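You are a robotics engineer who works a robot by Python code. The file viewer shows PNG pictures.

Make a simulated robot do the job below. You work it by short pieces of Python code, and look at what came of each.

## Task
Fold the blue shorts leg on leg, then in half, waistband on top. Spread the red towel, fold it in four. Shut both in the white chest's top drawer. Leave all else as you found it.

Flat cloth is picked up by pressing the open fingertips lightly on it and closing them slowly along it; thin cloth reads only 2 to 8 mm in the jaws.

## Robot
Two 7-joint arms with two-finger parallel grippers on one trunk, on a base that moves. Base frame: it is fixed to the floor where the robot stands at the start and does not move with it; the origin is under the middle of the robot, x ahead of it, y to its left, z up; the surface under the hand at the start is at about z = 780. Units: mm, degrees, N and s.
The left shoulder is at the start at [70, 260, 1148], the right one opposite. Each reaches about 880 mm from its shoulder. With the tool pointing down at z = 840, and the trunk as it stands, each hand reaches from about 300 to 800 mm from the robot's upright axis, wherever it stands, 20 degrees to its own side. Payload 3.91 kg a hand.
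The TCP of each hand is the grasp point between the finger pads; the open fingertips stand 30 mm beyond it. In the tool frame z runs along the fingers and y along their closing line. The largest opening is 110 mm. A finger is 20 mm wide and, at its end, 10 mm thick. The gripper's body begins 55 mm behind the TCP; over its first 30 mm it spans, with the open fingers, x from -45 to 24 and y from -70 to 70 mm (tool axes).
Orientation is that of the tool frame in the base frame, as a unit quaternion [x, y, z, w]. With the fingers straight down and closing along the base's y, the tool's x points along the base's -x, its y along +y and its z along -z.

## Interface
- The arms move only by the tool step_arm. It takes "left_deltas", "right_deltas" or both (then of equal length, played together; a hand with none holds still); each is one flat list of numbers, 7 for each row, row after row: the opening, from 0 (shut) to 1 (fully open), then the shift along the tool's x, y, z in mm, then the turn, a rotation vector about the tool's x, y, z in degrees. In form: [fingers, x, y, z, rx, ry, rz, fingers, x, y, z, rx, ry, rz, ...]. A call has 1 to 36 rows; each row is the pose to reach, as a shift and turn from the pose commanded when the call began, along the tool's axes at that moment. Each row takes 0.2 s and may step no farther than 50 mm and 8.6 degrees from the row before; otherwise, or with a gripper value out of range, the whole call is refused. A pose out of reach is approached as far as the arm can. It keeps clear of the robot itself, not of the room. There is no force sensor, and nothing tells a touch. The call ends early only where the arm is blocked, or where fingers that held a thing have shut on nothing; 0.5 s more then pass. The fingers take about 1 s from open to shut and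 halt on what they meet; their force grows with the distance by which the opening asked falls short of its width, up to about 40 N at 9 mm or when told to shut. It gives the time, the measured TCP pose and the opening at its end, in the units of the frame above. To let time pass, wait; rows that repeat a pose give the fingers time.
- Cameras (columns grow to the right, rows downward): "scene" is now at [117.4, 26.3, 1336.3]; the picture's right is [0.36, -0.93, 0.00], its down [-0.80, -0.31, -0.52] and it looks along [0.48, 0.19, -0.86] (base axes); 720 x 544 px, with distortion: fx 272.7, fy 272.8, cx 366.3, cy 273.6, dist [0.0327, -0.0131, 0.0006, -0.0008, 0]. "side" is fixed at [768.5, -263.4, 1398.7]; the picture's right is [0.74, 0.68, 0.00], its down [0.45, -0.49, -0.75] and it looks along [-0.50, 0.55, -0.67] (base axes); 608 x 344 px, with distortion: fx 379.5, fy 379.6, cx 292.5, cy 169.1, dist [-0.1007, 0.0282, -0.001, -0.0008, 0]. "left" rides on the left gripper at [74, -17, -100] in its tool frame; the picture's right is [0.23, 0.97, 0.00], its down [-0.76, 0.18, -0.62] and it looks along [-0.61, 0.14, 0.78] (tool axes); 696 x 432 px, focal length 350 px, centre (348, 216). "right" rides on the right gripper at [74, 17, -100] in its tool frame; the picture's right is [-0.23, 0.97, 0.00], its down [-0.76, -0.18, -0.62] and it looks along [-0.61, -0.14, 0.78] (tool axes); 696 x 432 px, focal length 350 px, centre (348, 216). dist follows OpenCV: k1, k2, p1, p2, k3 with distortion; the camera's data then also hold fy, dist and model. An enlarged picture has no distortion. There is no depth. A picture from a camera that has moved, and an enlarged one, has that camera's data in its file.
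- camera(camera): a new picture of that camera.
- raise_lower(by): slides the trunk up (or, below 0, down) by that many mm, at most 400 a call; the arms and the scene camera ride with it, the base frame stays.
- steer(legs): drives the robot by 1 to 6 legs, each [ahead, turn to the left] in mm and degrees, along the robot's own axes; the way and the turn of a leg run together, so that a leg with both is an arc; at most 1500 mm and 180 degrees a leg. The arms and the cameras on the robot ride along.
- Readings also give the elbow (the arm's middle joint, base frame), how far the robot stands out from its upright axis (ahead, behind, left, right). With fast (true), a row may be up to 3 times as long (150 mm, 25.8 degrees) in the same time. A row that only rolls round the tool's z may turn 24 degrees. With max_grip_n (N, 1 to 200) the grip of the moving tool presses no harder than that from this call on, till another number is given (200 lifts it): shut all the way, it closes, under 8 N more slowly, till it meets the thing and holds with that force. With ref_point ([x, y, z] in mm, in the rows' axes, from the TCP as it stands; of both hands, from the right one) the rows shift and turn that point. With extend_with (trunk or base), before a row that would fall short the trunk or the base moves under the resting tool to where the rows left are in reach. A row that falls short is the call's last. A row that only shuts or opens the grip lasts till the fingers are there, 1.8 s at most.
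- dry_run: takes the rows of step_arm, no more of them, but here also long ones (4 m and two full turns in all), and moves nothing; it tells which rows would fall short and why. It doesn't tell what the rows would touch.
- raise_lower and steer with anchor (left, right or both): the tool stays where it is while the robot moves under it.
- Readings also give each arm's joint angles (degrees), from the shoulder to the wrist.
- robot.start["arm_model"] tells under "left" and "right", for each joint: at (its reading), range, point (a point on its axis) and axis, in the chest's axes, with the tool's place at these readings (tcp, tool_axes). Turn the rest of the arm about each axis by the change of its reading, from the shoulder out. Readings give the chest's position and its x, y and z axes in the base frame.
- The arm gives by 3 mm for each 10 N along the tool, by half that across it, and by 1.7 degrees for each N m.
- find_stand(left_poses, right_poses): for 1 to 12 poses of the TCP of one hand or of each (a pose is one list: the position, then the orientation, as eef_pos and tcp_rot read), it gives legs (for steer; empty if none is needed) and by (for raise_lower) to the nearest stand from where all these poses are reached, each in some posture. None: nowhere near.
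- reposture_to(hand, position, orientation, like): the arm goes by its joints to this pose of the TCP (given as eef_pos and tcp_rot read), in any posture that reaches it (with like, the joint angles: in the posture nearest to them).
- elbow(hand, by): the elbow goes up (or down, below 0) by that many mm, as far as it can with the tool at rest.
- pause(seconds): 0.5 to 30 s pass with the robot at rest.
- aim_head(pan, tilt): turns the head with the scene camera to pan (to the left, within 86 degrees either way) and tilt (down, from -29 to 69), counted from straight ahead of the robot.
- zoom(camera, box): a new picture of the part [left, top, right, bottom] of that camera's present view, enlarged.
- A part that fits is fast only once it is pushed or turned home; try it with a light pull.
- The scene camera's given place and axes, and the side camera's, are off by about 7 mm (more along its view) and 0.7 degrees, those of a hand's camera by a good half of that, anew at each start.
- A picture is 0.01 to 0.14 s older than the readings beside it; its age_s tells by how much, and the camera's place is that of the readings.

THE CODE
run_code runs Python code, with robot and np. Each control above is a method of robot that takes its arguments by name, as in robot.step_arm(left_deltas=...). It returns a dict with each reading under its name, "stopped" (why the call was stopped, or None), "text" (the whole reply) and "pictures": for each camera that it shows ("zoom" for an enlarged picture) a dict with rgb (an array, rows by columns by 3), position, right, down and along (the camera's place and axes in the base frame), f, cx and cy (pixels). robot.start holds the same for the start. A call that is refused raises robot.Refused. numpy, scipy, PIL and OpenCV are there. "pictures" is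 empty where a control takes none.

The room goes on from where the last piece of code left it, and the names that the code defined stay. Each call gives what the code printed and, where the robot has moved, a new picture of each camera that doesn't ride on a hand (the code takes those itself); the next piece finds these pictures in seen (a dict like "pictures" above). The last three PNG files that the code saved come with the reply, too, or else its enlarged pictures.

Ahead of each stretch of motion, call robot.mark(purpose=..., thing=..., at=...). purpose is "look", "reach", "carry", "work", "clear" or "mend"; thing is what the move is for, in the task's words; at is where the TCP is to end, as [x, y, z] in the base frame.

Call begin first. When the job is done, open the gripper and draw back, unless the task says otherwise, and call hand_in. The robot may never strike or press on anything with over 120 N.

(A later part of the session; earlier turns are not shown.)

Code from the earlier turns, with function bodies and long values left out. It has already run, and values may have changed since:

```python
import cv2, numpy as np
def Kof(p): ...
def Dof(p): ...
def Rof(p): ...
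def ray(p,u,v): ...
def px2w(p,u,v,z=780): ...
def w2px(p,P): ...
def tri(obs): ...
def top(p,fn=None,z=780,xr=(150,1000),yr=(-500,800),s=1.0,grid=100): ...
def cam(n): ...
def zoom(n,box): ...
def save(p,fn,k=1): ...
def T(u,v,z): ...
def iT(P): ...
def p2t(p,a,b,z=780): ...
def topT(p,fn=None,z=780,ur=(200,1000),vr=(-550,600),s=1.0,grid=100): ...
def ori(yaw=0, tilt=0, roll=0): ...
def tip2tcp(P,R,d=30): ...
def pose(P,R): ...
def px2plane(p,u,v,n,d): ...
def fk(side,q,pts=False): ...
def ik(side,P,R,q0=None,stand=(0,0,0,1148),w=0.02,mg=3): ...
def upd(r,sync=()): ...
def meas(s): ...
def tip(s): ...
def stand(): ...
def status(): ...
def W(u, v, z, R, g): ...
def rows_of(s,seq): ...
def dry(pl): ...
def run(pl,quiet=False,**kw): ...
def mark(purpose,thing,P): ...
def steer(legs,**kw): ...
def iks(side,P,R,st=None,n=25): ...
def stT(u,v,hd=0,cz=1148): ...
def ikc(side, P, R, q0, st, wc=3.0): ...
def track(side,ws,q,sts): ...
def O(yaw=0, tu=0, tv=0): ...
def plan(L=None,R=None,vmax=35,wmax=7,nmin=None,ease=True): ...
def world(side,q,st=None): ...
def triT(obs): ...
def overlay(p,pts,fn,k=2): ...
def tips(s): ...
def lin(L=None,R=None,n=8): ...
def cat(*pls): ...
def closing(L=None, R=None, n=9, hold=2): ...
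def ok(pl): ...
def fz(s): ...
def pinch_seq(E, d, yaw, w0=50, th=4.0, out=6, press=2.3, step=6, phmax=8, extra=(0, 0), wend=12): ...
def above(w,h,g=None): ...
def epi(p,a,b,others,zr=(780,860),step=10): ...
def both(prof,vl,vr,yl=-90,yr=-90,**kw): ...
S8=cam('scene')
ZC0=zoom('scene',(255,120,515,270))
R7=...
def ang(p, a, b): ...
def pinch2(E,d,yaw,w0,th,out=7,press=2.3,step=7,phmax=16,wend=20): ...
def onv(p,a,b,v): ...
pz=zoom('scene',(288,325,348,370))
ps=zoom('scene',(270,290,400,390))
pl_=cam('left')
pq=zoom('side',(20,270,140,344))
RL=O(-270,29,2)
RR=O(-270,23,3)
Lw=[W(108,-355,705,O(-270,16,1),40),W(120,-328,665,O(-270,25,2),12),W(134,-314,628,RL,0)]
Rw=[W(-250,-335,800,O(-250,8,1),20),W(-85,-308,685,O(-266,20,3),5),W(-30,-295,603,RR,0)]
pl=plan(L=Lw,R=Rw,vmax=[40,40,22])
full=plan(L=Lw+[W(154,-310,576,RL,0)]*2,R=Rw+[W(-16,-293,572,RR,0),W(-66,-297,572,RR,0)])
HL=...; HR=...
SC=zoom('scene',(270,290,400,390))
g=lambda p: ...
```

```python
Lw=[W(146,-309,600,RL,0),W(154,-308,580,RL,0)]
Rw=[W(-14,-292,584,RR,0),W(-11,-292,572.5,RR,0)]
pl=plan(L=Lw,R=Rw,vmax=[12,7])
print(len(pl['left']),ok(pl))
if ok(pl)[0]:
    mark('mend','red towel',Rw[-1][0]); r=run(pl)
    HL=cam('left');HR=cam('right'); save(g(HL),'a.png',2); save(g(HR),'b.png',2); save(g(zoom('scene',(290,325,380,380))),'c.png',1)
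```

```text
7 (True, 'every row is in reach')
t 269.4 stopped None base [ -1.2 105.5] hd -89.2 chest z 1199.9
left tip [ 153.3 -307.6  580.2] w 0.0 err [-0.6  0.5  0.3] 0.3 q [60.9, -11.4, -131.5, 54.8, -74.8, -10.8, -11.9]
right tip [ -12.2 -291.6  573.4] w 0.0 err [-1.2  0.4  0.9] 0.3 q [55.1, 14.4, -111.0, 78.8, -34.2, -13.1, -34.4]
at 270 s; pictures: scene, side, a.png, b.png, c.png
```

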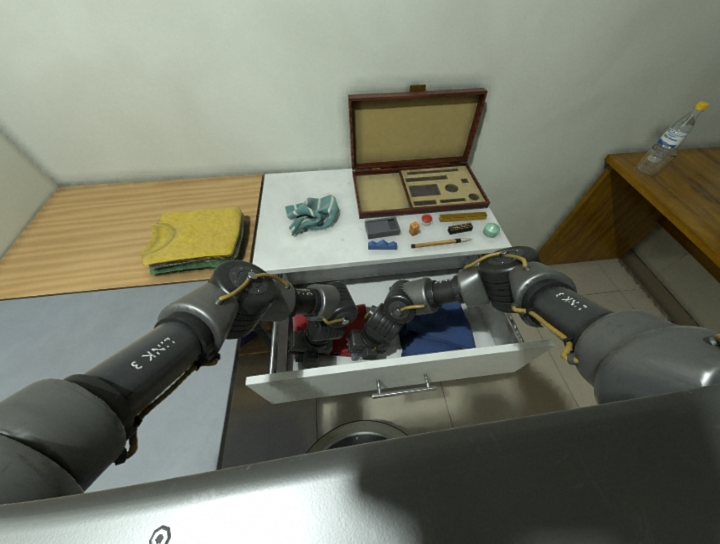

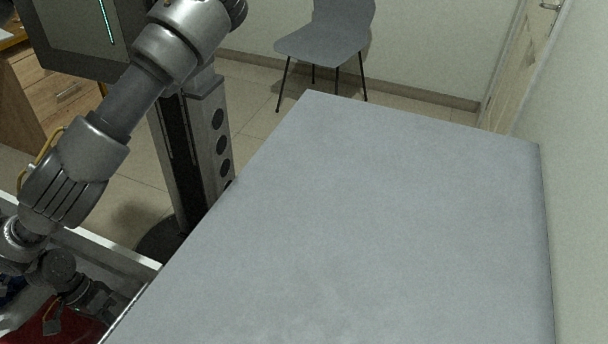

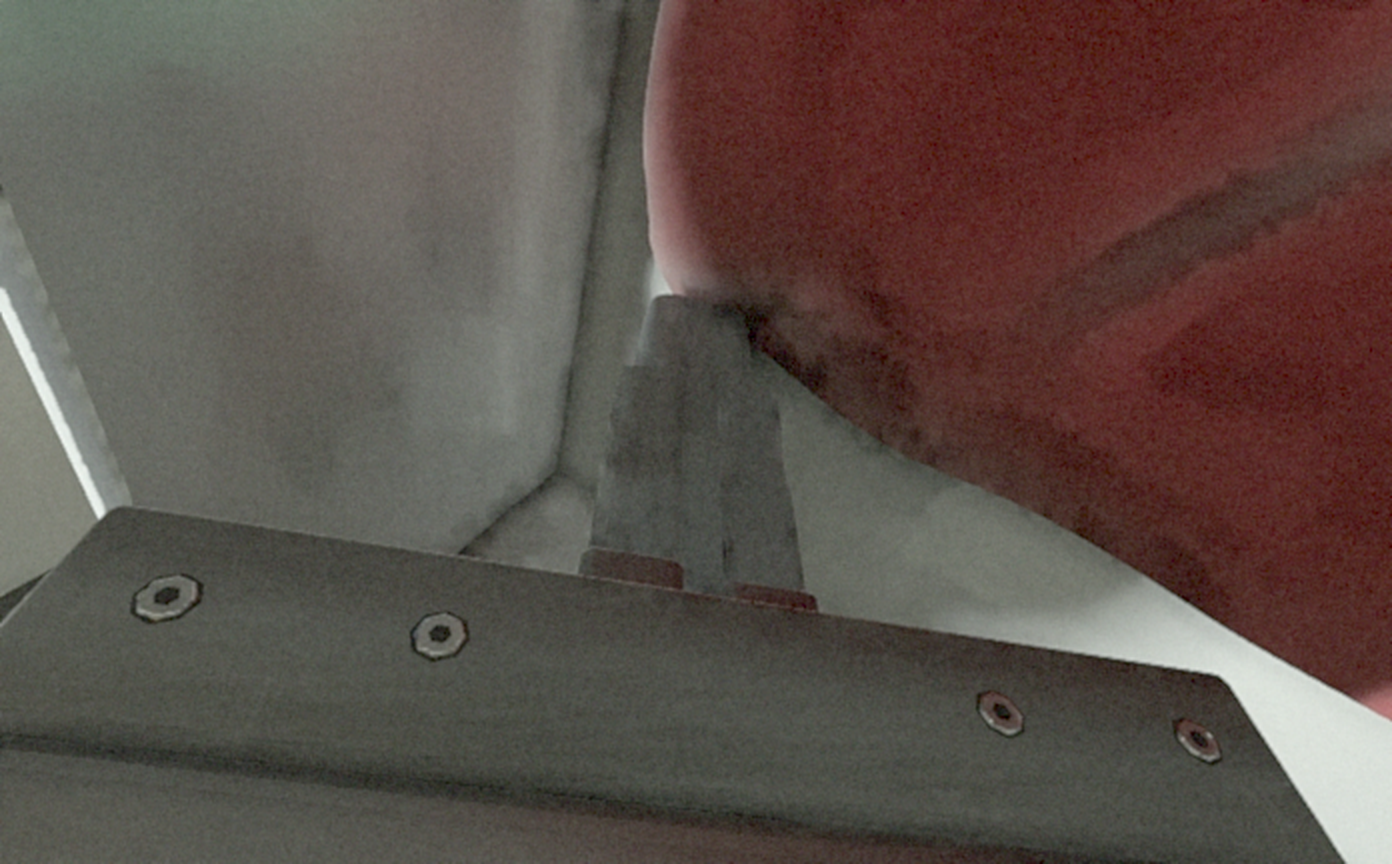

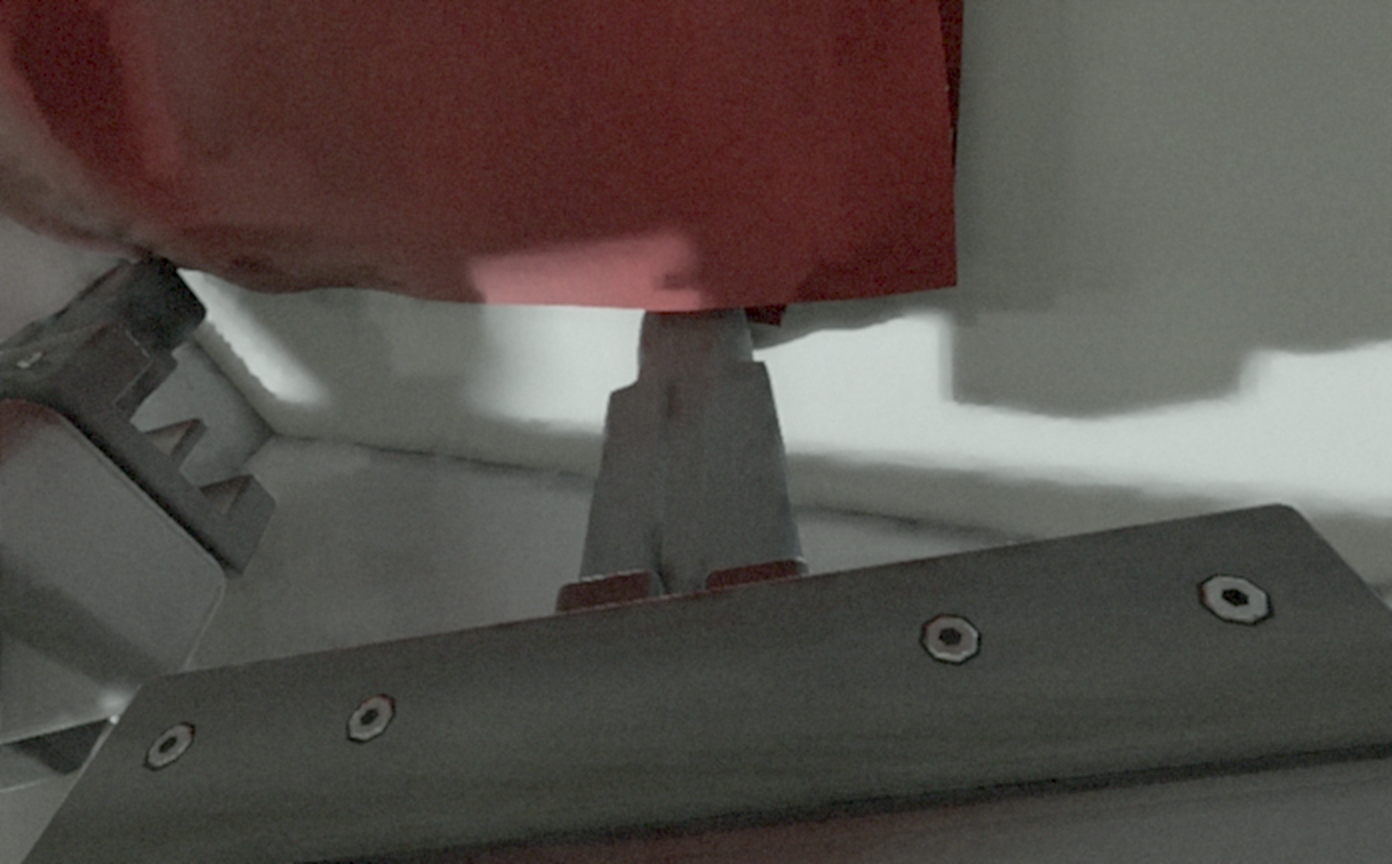

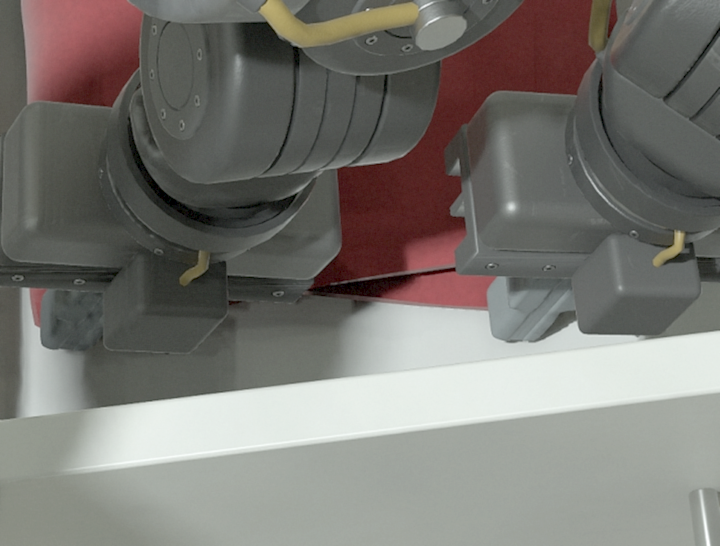

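```python
Lw=[W(154,-308,577.5,RL,0),W(154,-308,577.5,RL,0)]
Rw=[W(-14,-292,571.3,RR,0),W(-52,-296,571.3,RR,0)]
pl=plan(L=Lw,R=Rw,vmax=[3,7])
print(len(pl['left']),ok(pl))
if ok(pl)[0]:
    mark('mend','red towel',Rw[-1][0]); r=run(pl)
    HL=cam('left');HR=cam('right'); save(g(HL),'a.png',2); save(g(HR),'b.png',2); save(g(zoom('scene',(280,305,390,385))),'c.png',1)
```

```text
8 (True, 'every row is in reach')
t 271.6 stopped None base [ -1.2 105.5] hd -89.2 chest z 1199.9
left tip [ 153.2 -307.8  578.3] w 0.0 err [-0.7  0.3  0.9] 0.3 q [60.6, -11.5, -131.8, 54.1, -74.5, -10.6, -12.2]
right tip [ -51.1 -295.6  573.3] w 0.0 err [0.7 0.4 1.9] 0.5 q [55.4, 19.5, -111.3, 81.2, -32.9, -11.6, -37.2]
at 272 s; pictures: scene, side, a.png, b.png, c.png
```

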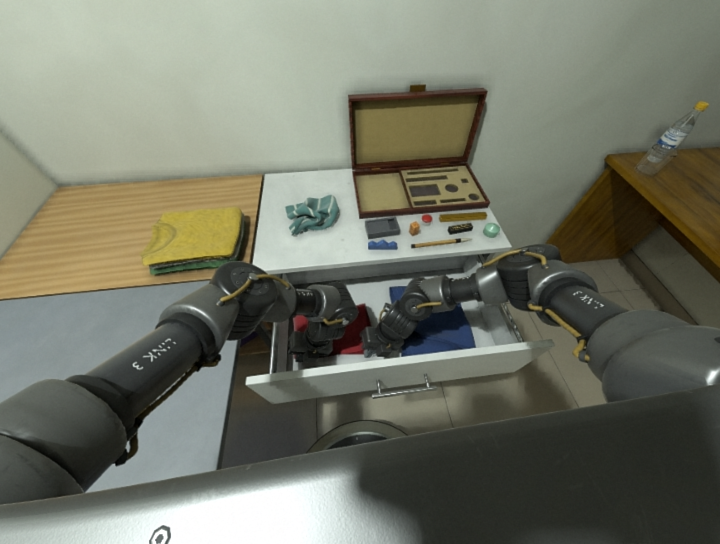

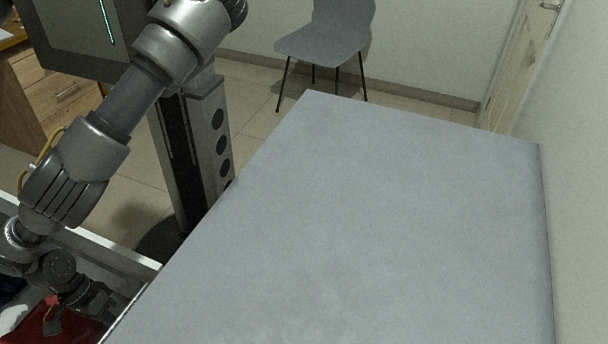

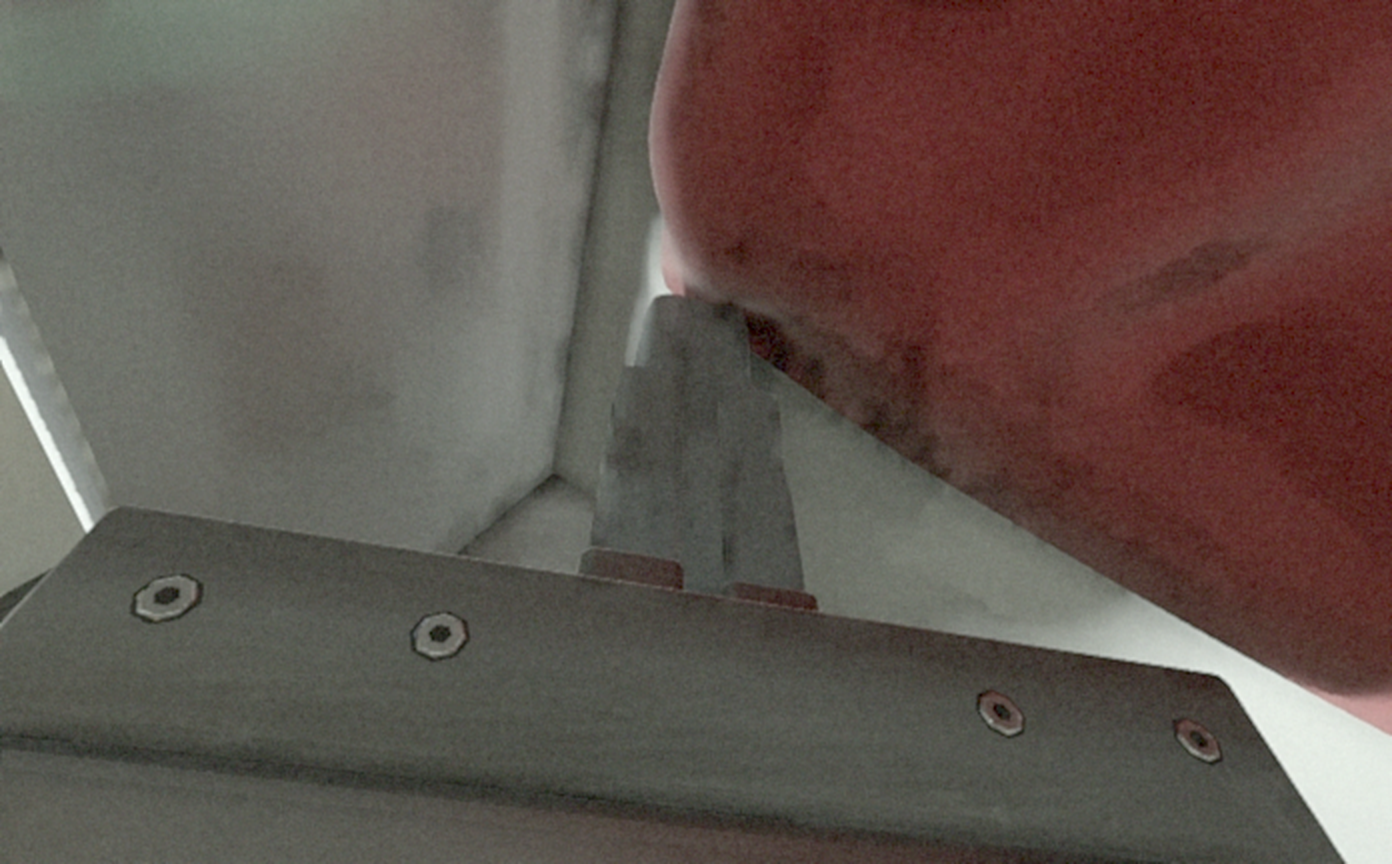

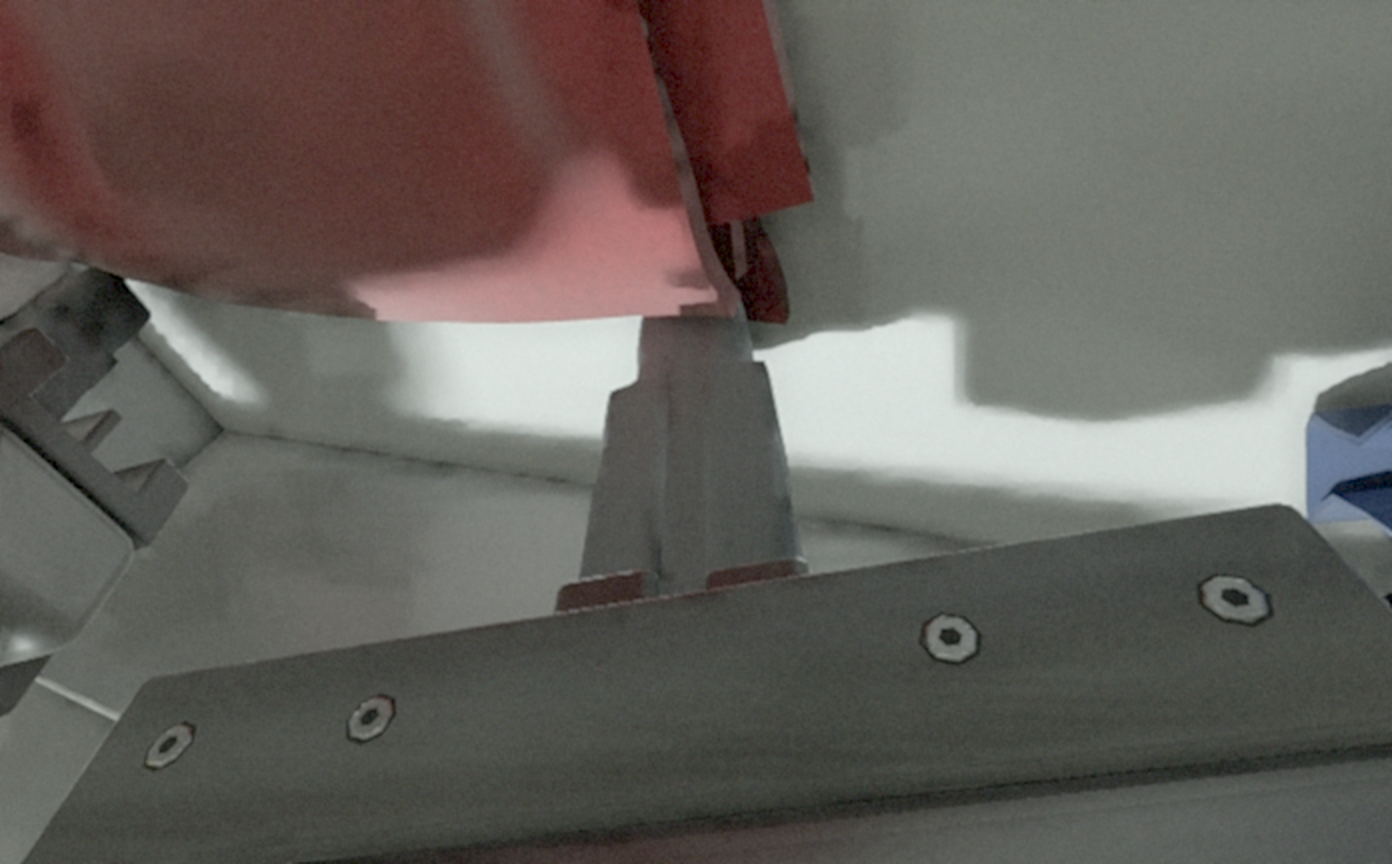

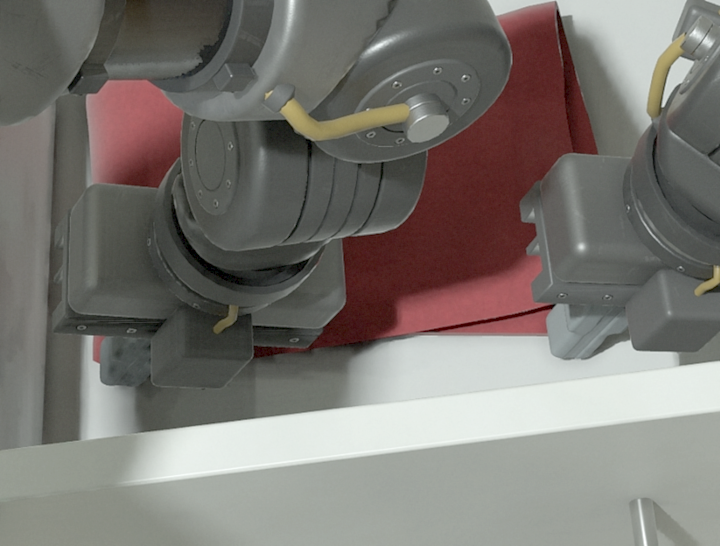

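```python
for n,(a,b,z) in dict(l4=(786,323,570),l3=(740,277,574),l2=(812,203,577),l1=(742,315,583),l2far=(768,0,577),l1far=(640,0,581)).items(): print(n,p2t(HR,a/2,b/2,z))
save(g(zoom('right',(290,40,450,190))),'a.png',1); save(g(zoom('side',(0,260,140,344))),'b.png',1); save(g(zoom('scene',(285,295,385,345))),'c.png',1)
```

```text
l4 [ -71.1 -295.2  570. ]
l3 [ -65.2 -308.4  574. ]
l2 [ -82.3 -324.2  577. ]
l1 [ -68.3 -306.   583. ]
l2far [ -79.8 -354.1  577. ]
l1far [ -62.5 -357.8  581. ]
at 272 s; pictures: a.png, b.png, c.png
```

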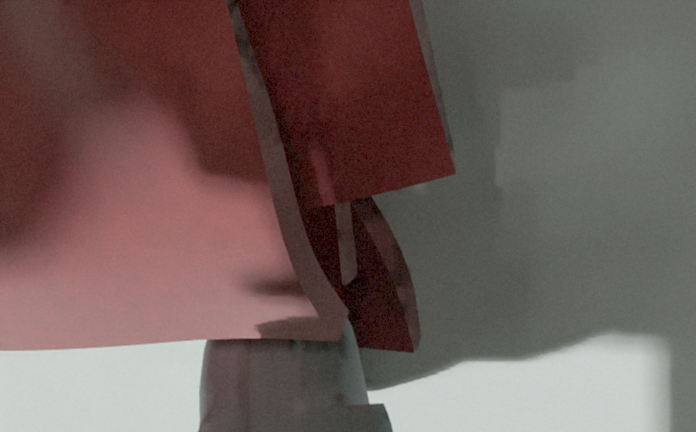

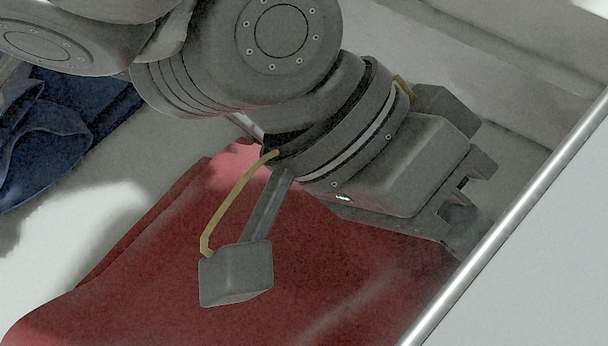

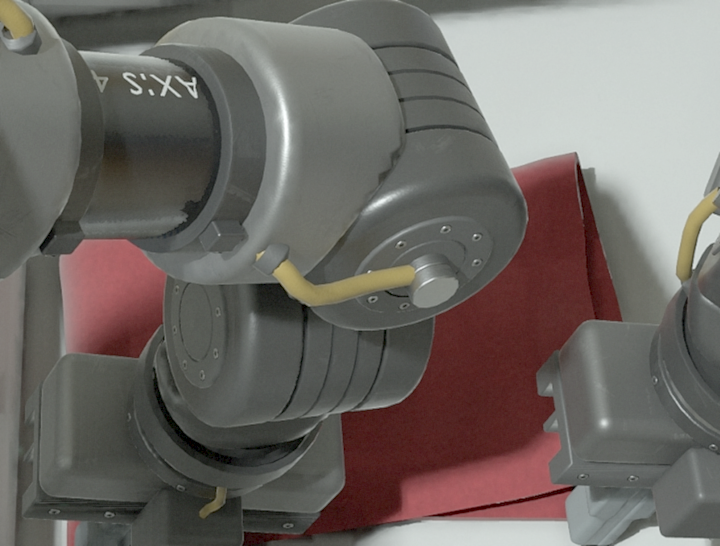

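```python
Lw=[W(148,-306,596,RL,0),W(130,-312,670,O(-270,20,1),0),W(120,-320,745,O(-270,8,0),10)]
Rw=[W(-55,-290,590,RR,0),W(-100,-296,670,O(-266,16,2),0),W(-170,-305,770,O(-255,6,0),0)]
pl=plan(L=Lw,R=Rw,vmax=[9,28,35])
print(len(pl['left']),ok(pl))
if ok(pl)[0]:
    mark('clear','red towel',Rw[-1][0]); r=run(pl)
    HL=cam('left');HR=cam('right'); save(g(HL),'a.png',2); save(g(HR),'b.png',2); SC=zoom('scene',(270,290,400,390)); save(g(SC),'c.png',1)
```

```text
11 (True, 'every row is in reach')
t 274.3 stopped None base [ -1.2 105.5] hd -89.2 chest z 1199.5
left tip [ 118.9 -320.2  745.3] w 9.4 err [-1.  -0.2  0.3] 0.2 q [85.5, 5.9, -119.7, 101.8, -69.3, -9.8, 4.9]
right tip [-171.4 -304.6  769.5] w 0.0 err [-1.4  0.5 -0.5] 0.2 q [83.9, 30.5, -113.1, 118.0, -62.6, -16.3, -20.6]
at 274 s; pictures: scene, side, a.png, b.png, c.png
```

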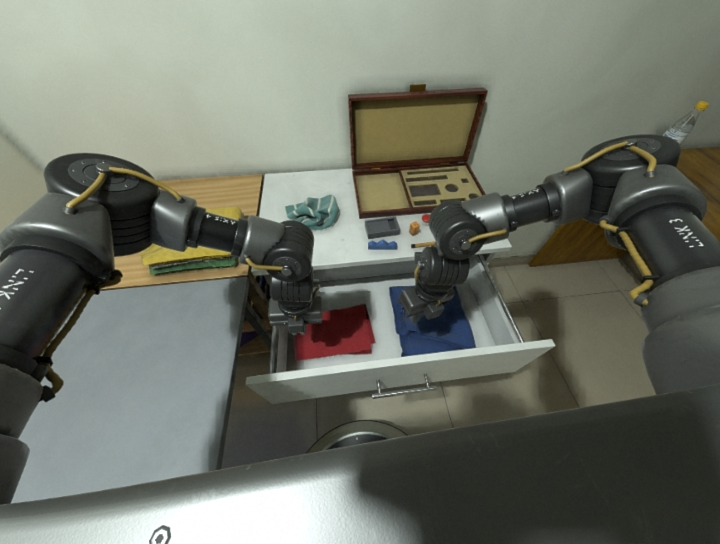

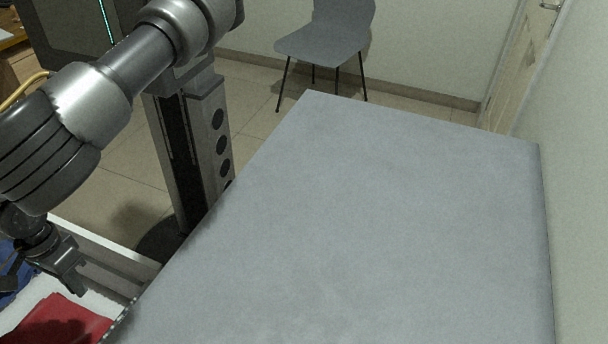

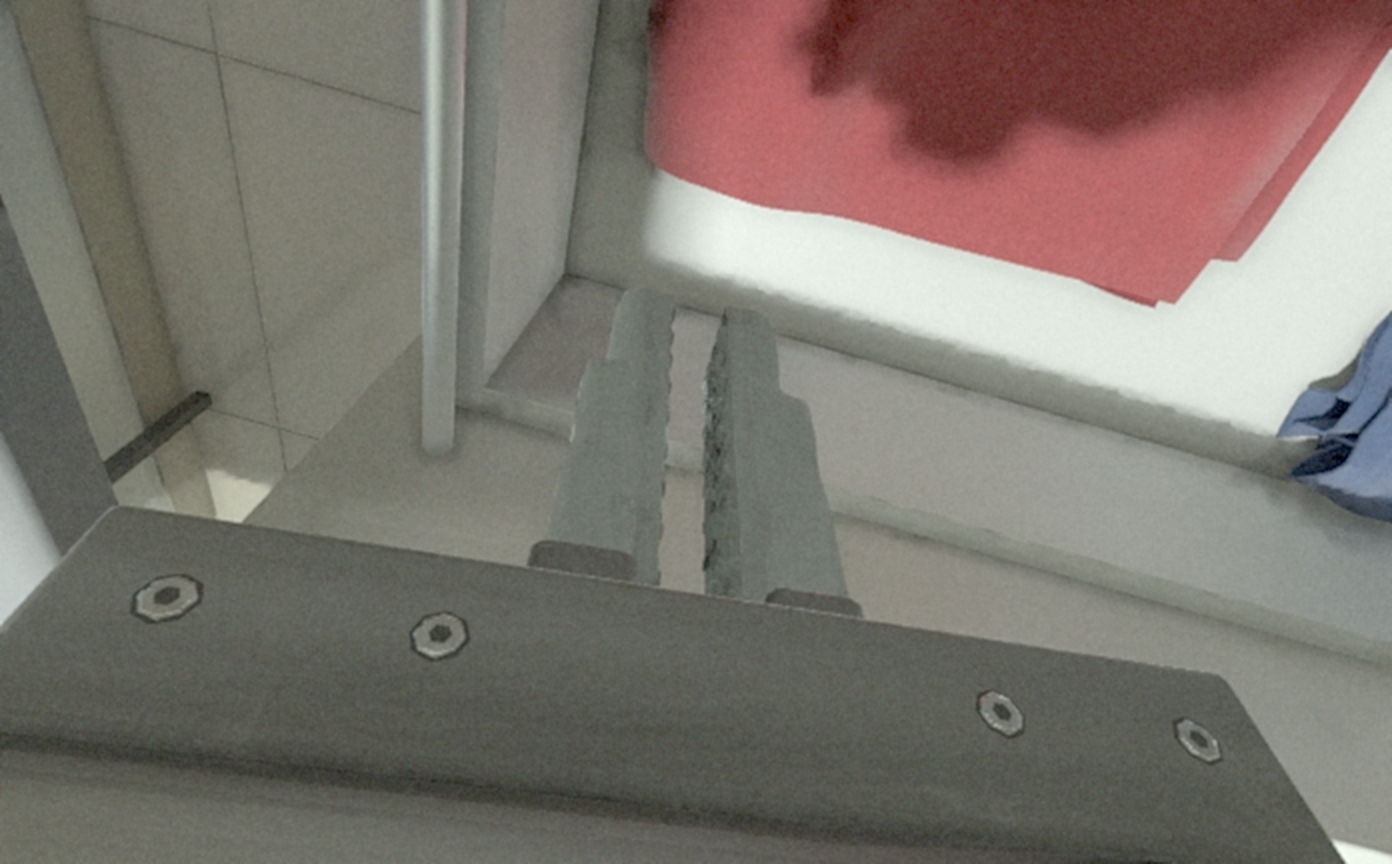

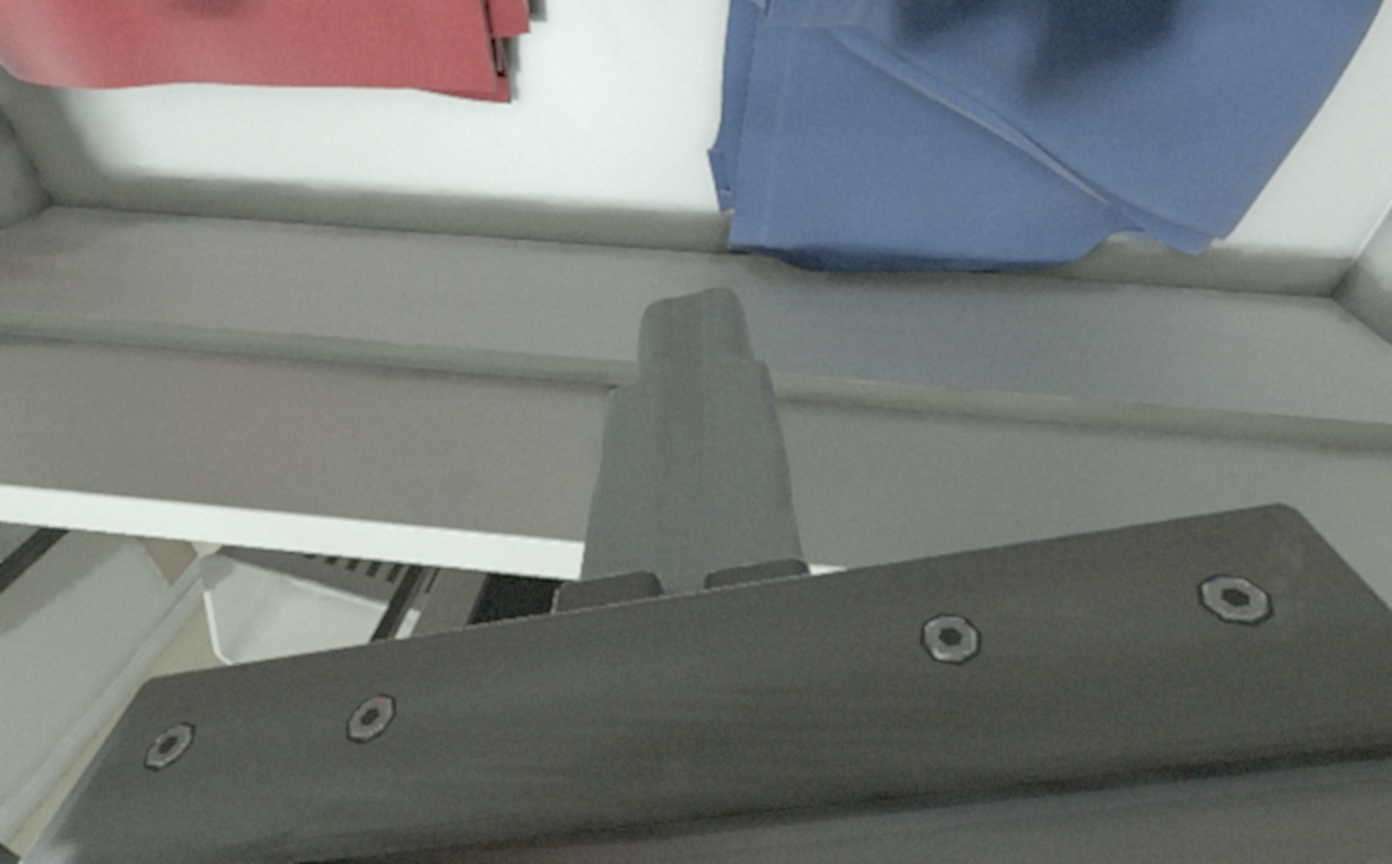

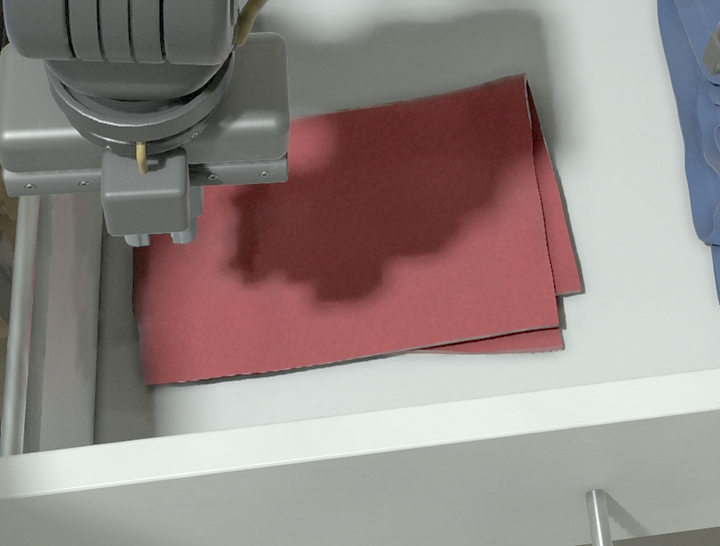

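```python
save(ZC0,'a.png',1); save(S8,'b.png',1); save(R7,'c.png',1)
for ln0 in (5,10,15):
    Lw=[W(115,-300,810,O(-270,4,0),50),W(110,-270,880,O(-270,0,0),90),W(110,-270,880,O(-270,0,0),90),W(110,-270,880,O(-270,0,0),90),W(110,-270,880,O(-270,0,0),90)]
    Rw=[W(-155,-240,800,O(-262,2,-3),0),W(-135,-172,785,O(-270,0,-ln0),0),W(-130,-178,722,O(-270,0,-ln0),0),W(-130,-340,720,O(-270,0,-20),0),W(-130,-498,718,O(-270,0,-25),0)]
    pl=plan(L=Lw,R=Rw)
    print(ln0,len(pl['left']),ok(pl))
```

```text
5 17 (True, 'every row is in reach')
10 17 (True, 'every row is in reach')
15 17 (False, 'right hand would fall short: row 5 (row 5: joint 3, 4 at its end (1 is at the shoulder); short by 18.0 mm and 4.0 degrees; another posture of the arm reaches the last pose; with extend_with the robot looks for a place from which the rows are in reach)')
at 274 s; pictures: scene, side, a.png, b.png, c.png
```

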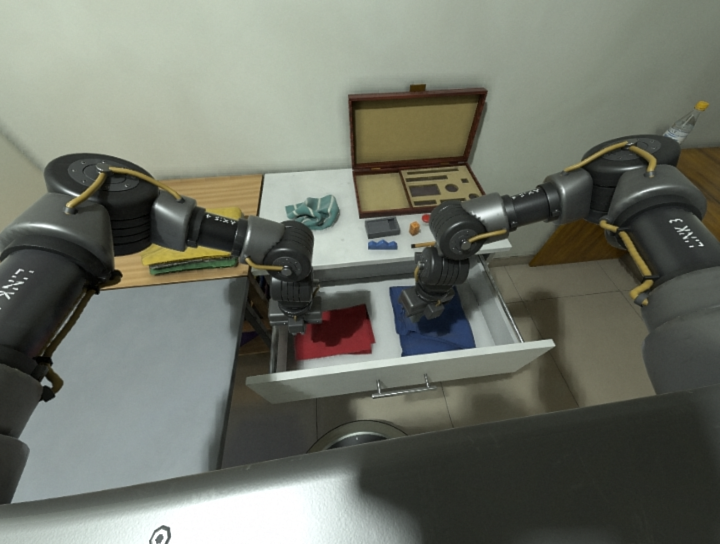

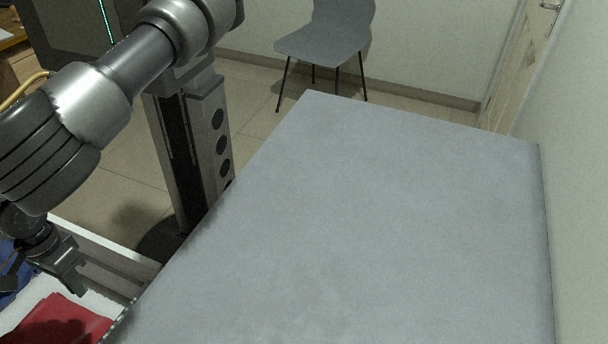

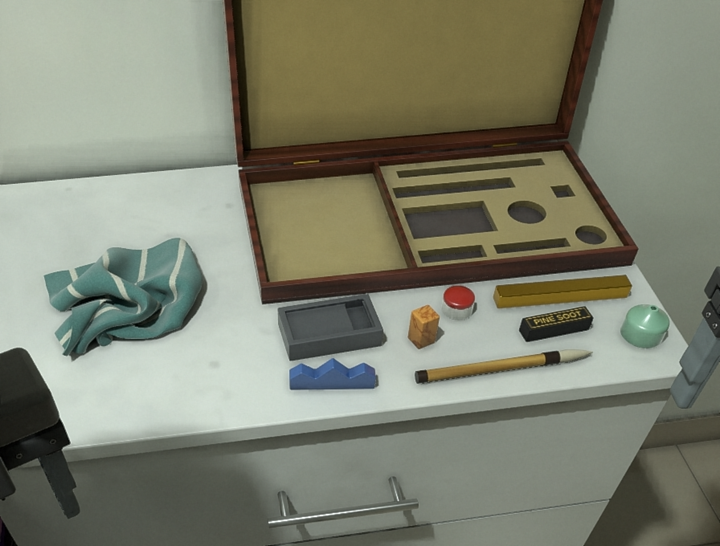

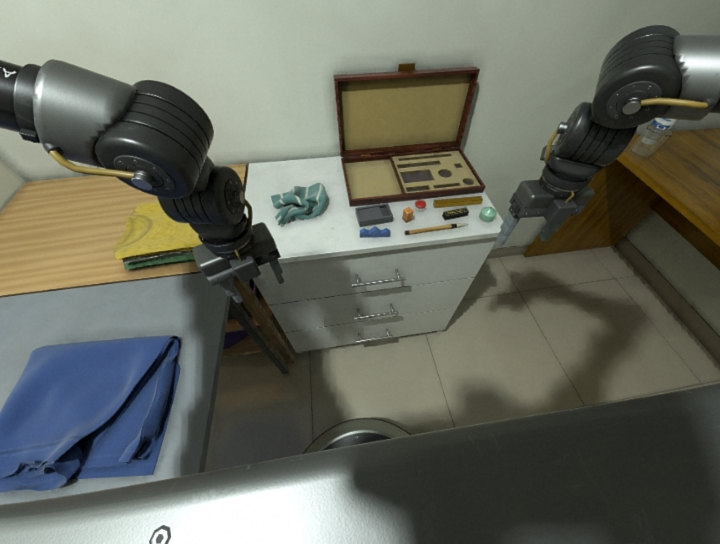

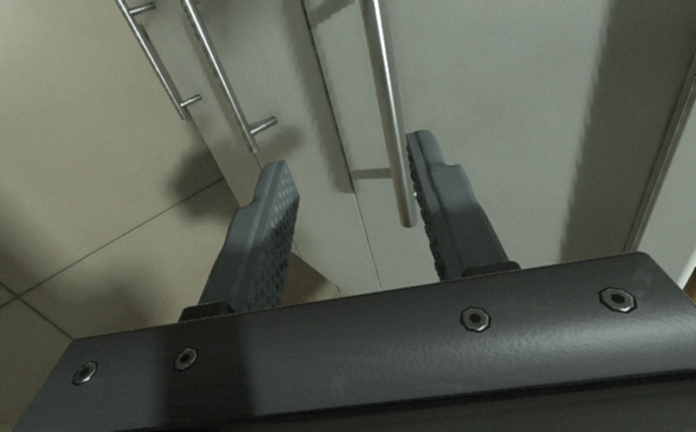

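```python
Lw=[W(115,-300,810,O(-270,4,0),50),W(110,-275,865,O(-270,0,0),85),W(110,-270,880,O(-270,0,0),100)]
Rw=[W(-155,-240,800,O(-262,2,-2),0),W(-136,-172,786,O(-270,0,-7),0),W(-130,-177,722,O(-270,0,-8),0)]
pl=plan(L=Lw,R=Rw,vmax=[30,28,22])
print(len(pl['left']),ok(pl))
if ok(pl)[0]:
    mark('reach',"white chest's top drawer",Rw[-1][0]); r=run(pl)
    HR=cam('right'); save(g(HR),'a.png',2); SC=zoom('scene',(260,255,480,390)); save(SC,'b.png',1)
    Rw=[W(-130,-205,721,O(-270,0,-10),0),W(-130,-340,719,O(-270,0,-20),0),W(-130,-476,716,O(-270,0,-28),0)]
    pl2=plan(R=Rw,vmax=[12,24,22]); print(len(pl2['right']),ok(pl2))
```

```text
10 (True, 'every row is in reach')
t 276.9 stopped None base [ -1.2 105.5] hd -89.2 chest z 1199.5
left tip [ 110.3 -269.8  880.2] w 99.0 err [0.3 0.3 0.2] 0.3 q [100.7, 12.3, -109.9, 128.0, -69.9, -2.5, 22.4]
right tip [-131.6 -176.2  721.6] w 0.0 err [-1.5  0.7 -0.4] 0.3 q [78.3, 1.6, -132.5, 132.4, -70.2, -42.8, 41.4]
15 (True, 'every row is in reach')
at 277 s; pictures: scene, side, a.png, b.png
```

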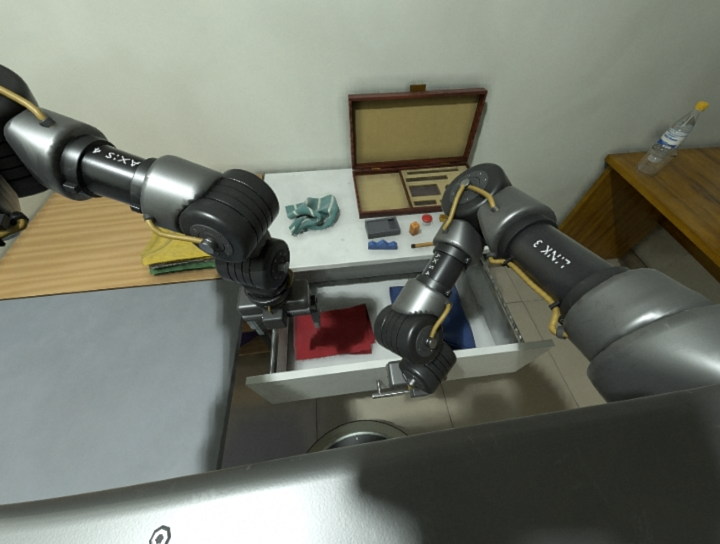

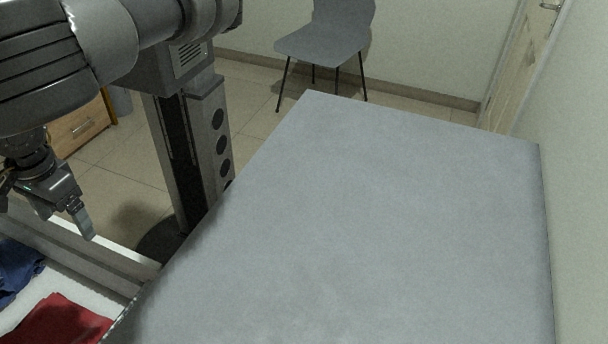

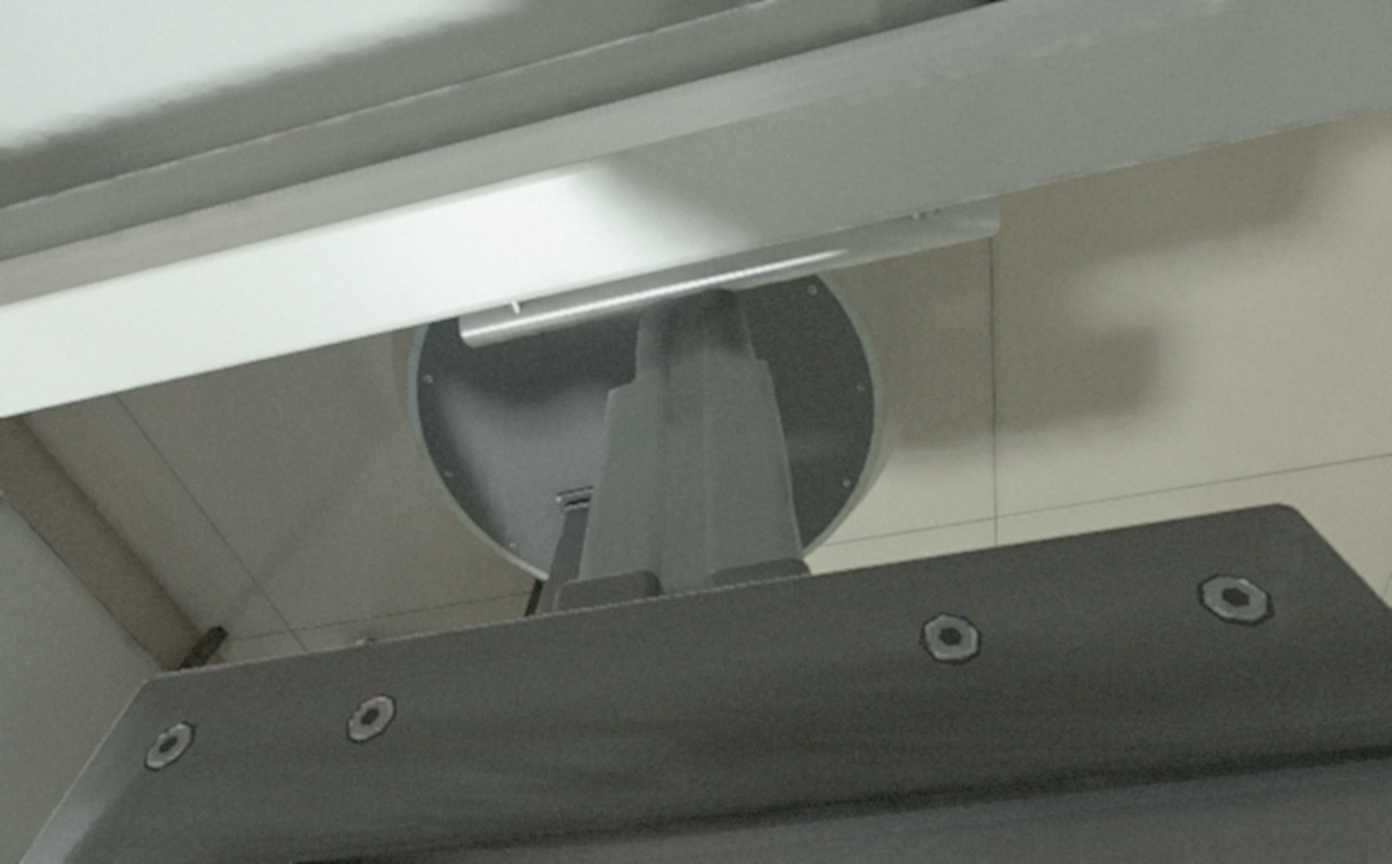

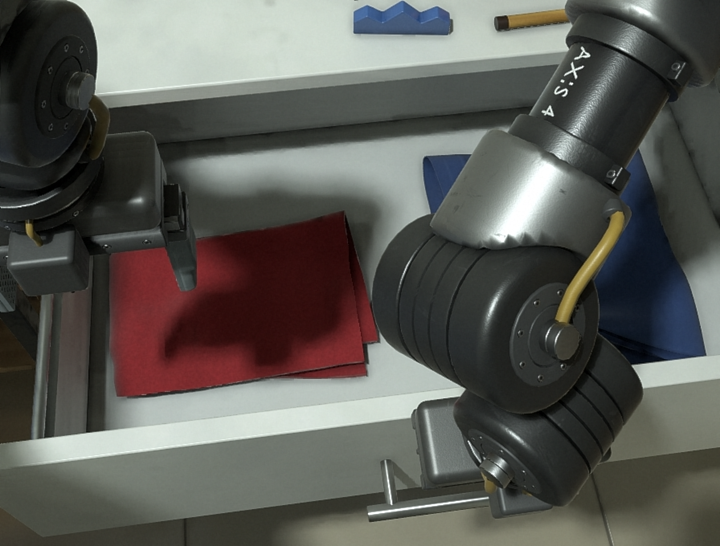

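```python
if ok(pl2)[0]:
    mark('work',"white chest's top drawer",Rw[-1][0]); r=run(pl2)
    HR=cam('right'); save(g(HR),'a.png',2); SC=zoom('scene',(260,200,520,380)); save(SC,'b.png',1)
```

```text
t 280.3 stopped None base [ -1.2 105.5] hd -89.2 chest z 1199.5
left tip [ 109.9 -269.2  880.6] w 99.0 err [-0.1  0.9  0.6] 0.3 q [100.7, 12.3, -109.8, 127.9, -69.9, -2.5, 22.4]
right tip [-130.6 -472.4  715.8] w 0.0 err [-0.7  3.3  0. ] 0.9 q [81.2, 15.0, -123.7, 91.8, -47.0, -35.9, -16.1]
at 280 s; pictures: scene, side, a.png, b.png
```

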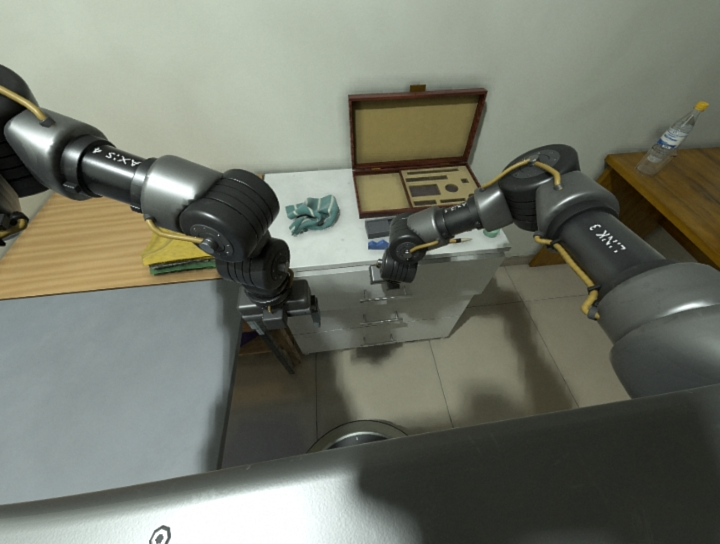

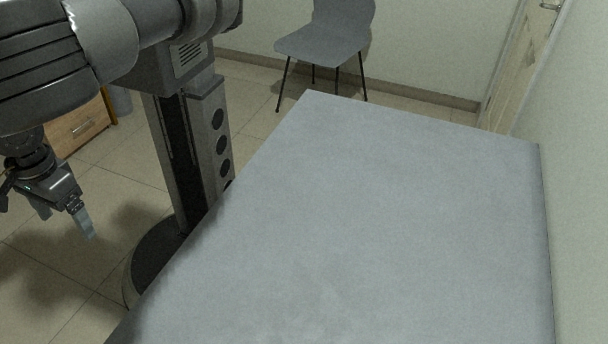

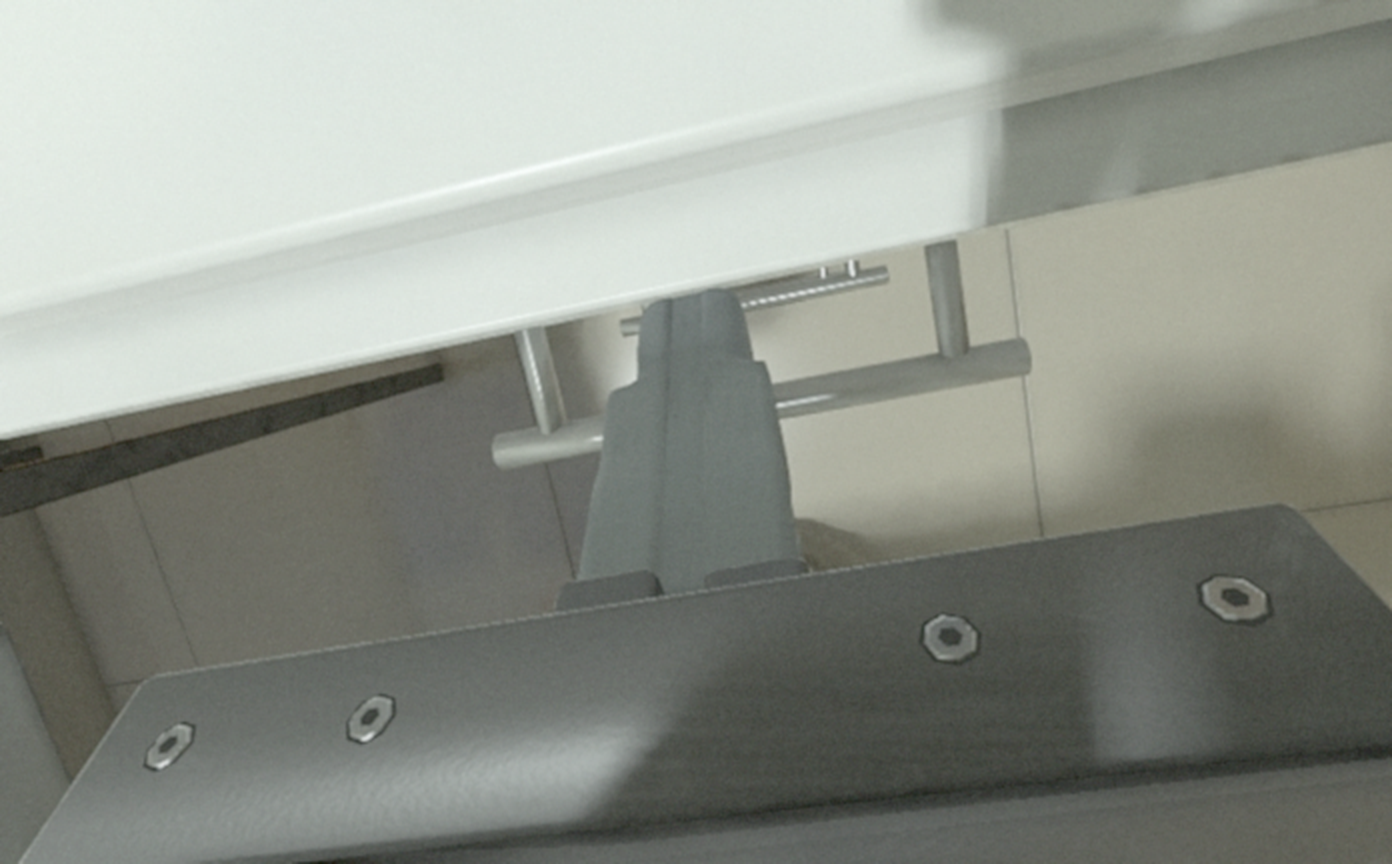

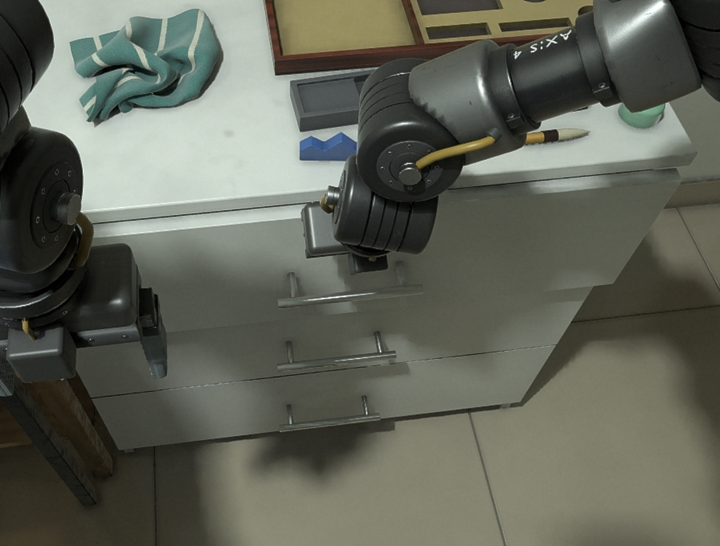

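```python
w=W(-130,-503,716,O(-270,0,-28),0)
pl=lin(R=w,n=5); print(ok(pl))
if ok(pl)[0]:
    mark('work',"white chest's top drawer",w[0]); r=run(pl)
    HR=cam('right'); save(g(HR),'a.png',2); SC=zoom('scene',(420,230,520,330)); save(g(SC),'b.png',1)
```

```text
(True, 'every row is in reach')
t 281.7 stopped None base [ -1.2 105.5] hd -89.2 chest z 1200.1
left tip [ 109.5 -268.6  880.8] w 99.0 err [-0.5  1.6  0.8] 0.4 q [100.6, 12.3, -109.9, 127.9, -69.9, -2.6, 22.4]
right tip [-130.9 -498.9  716. ] w 0.0 err [-0.8  3.8  0.1] 0.6 q [81.5, 13.9, -124.2, 86.0, -44.5, -31.9, -19.7]
at 282 s; pictures: scene, side, a.png, b.png
```

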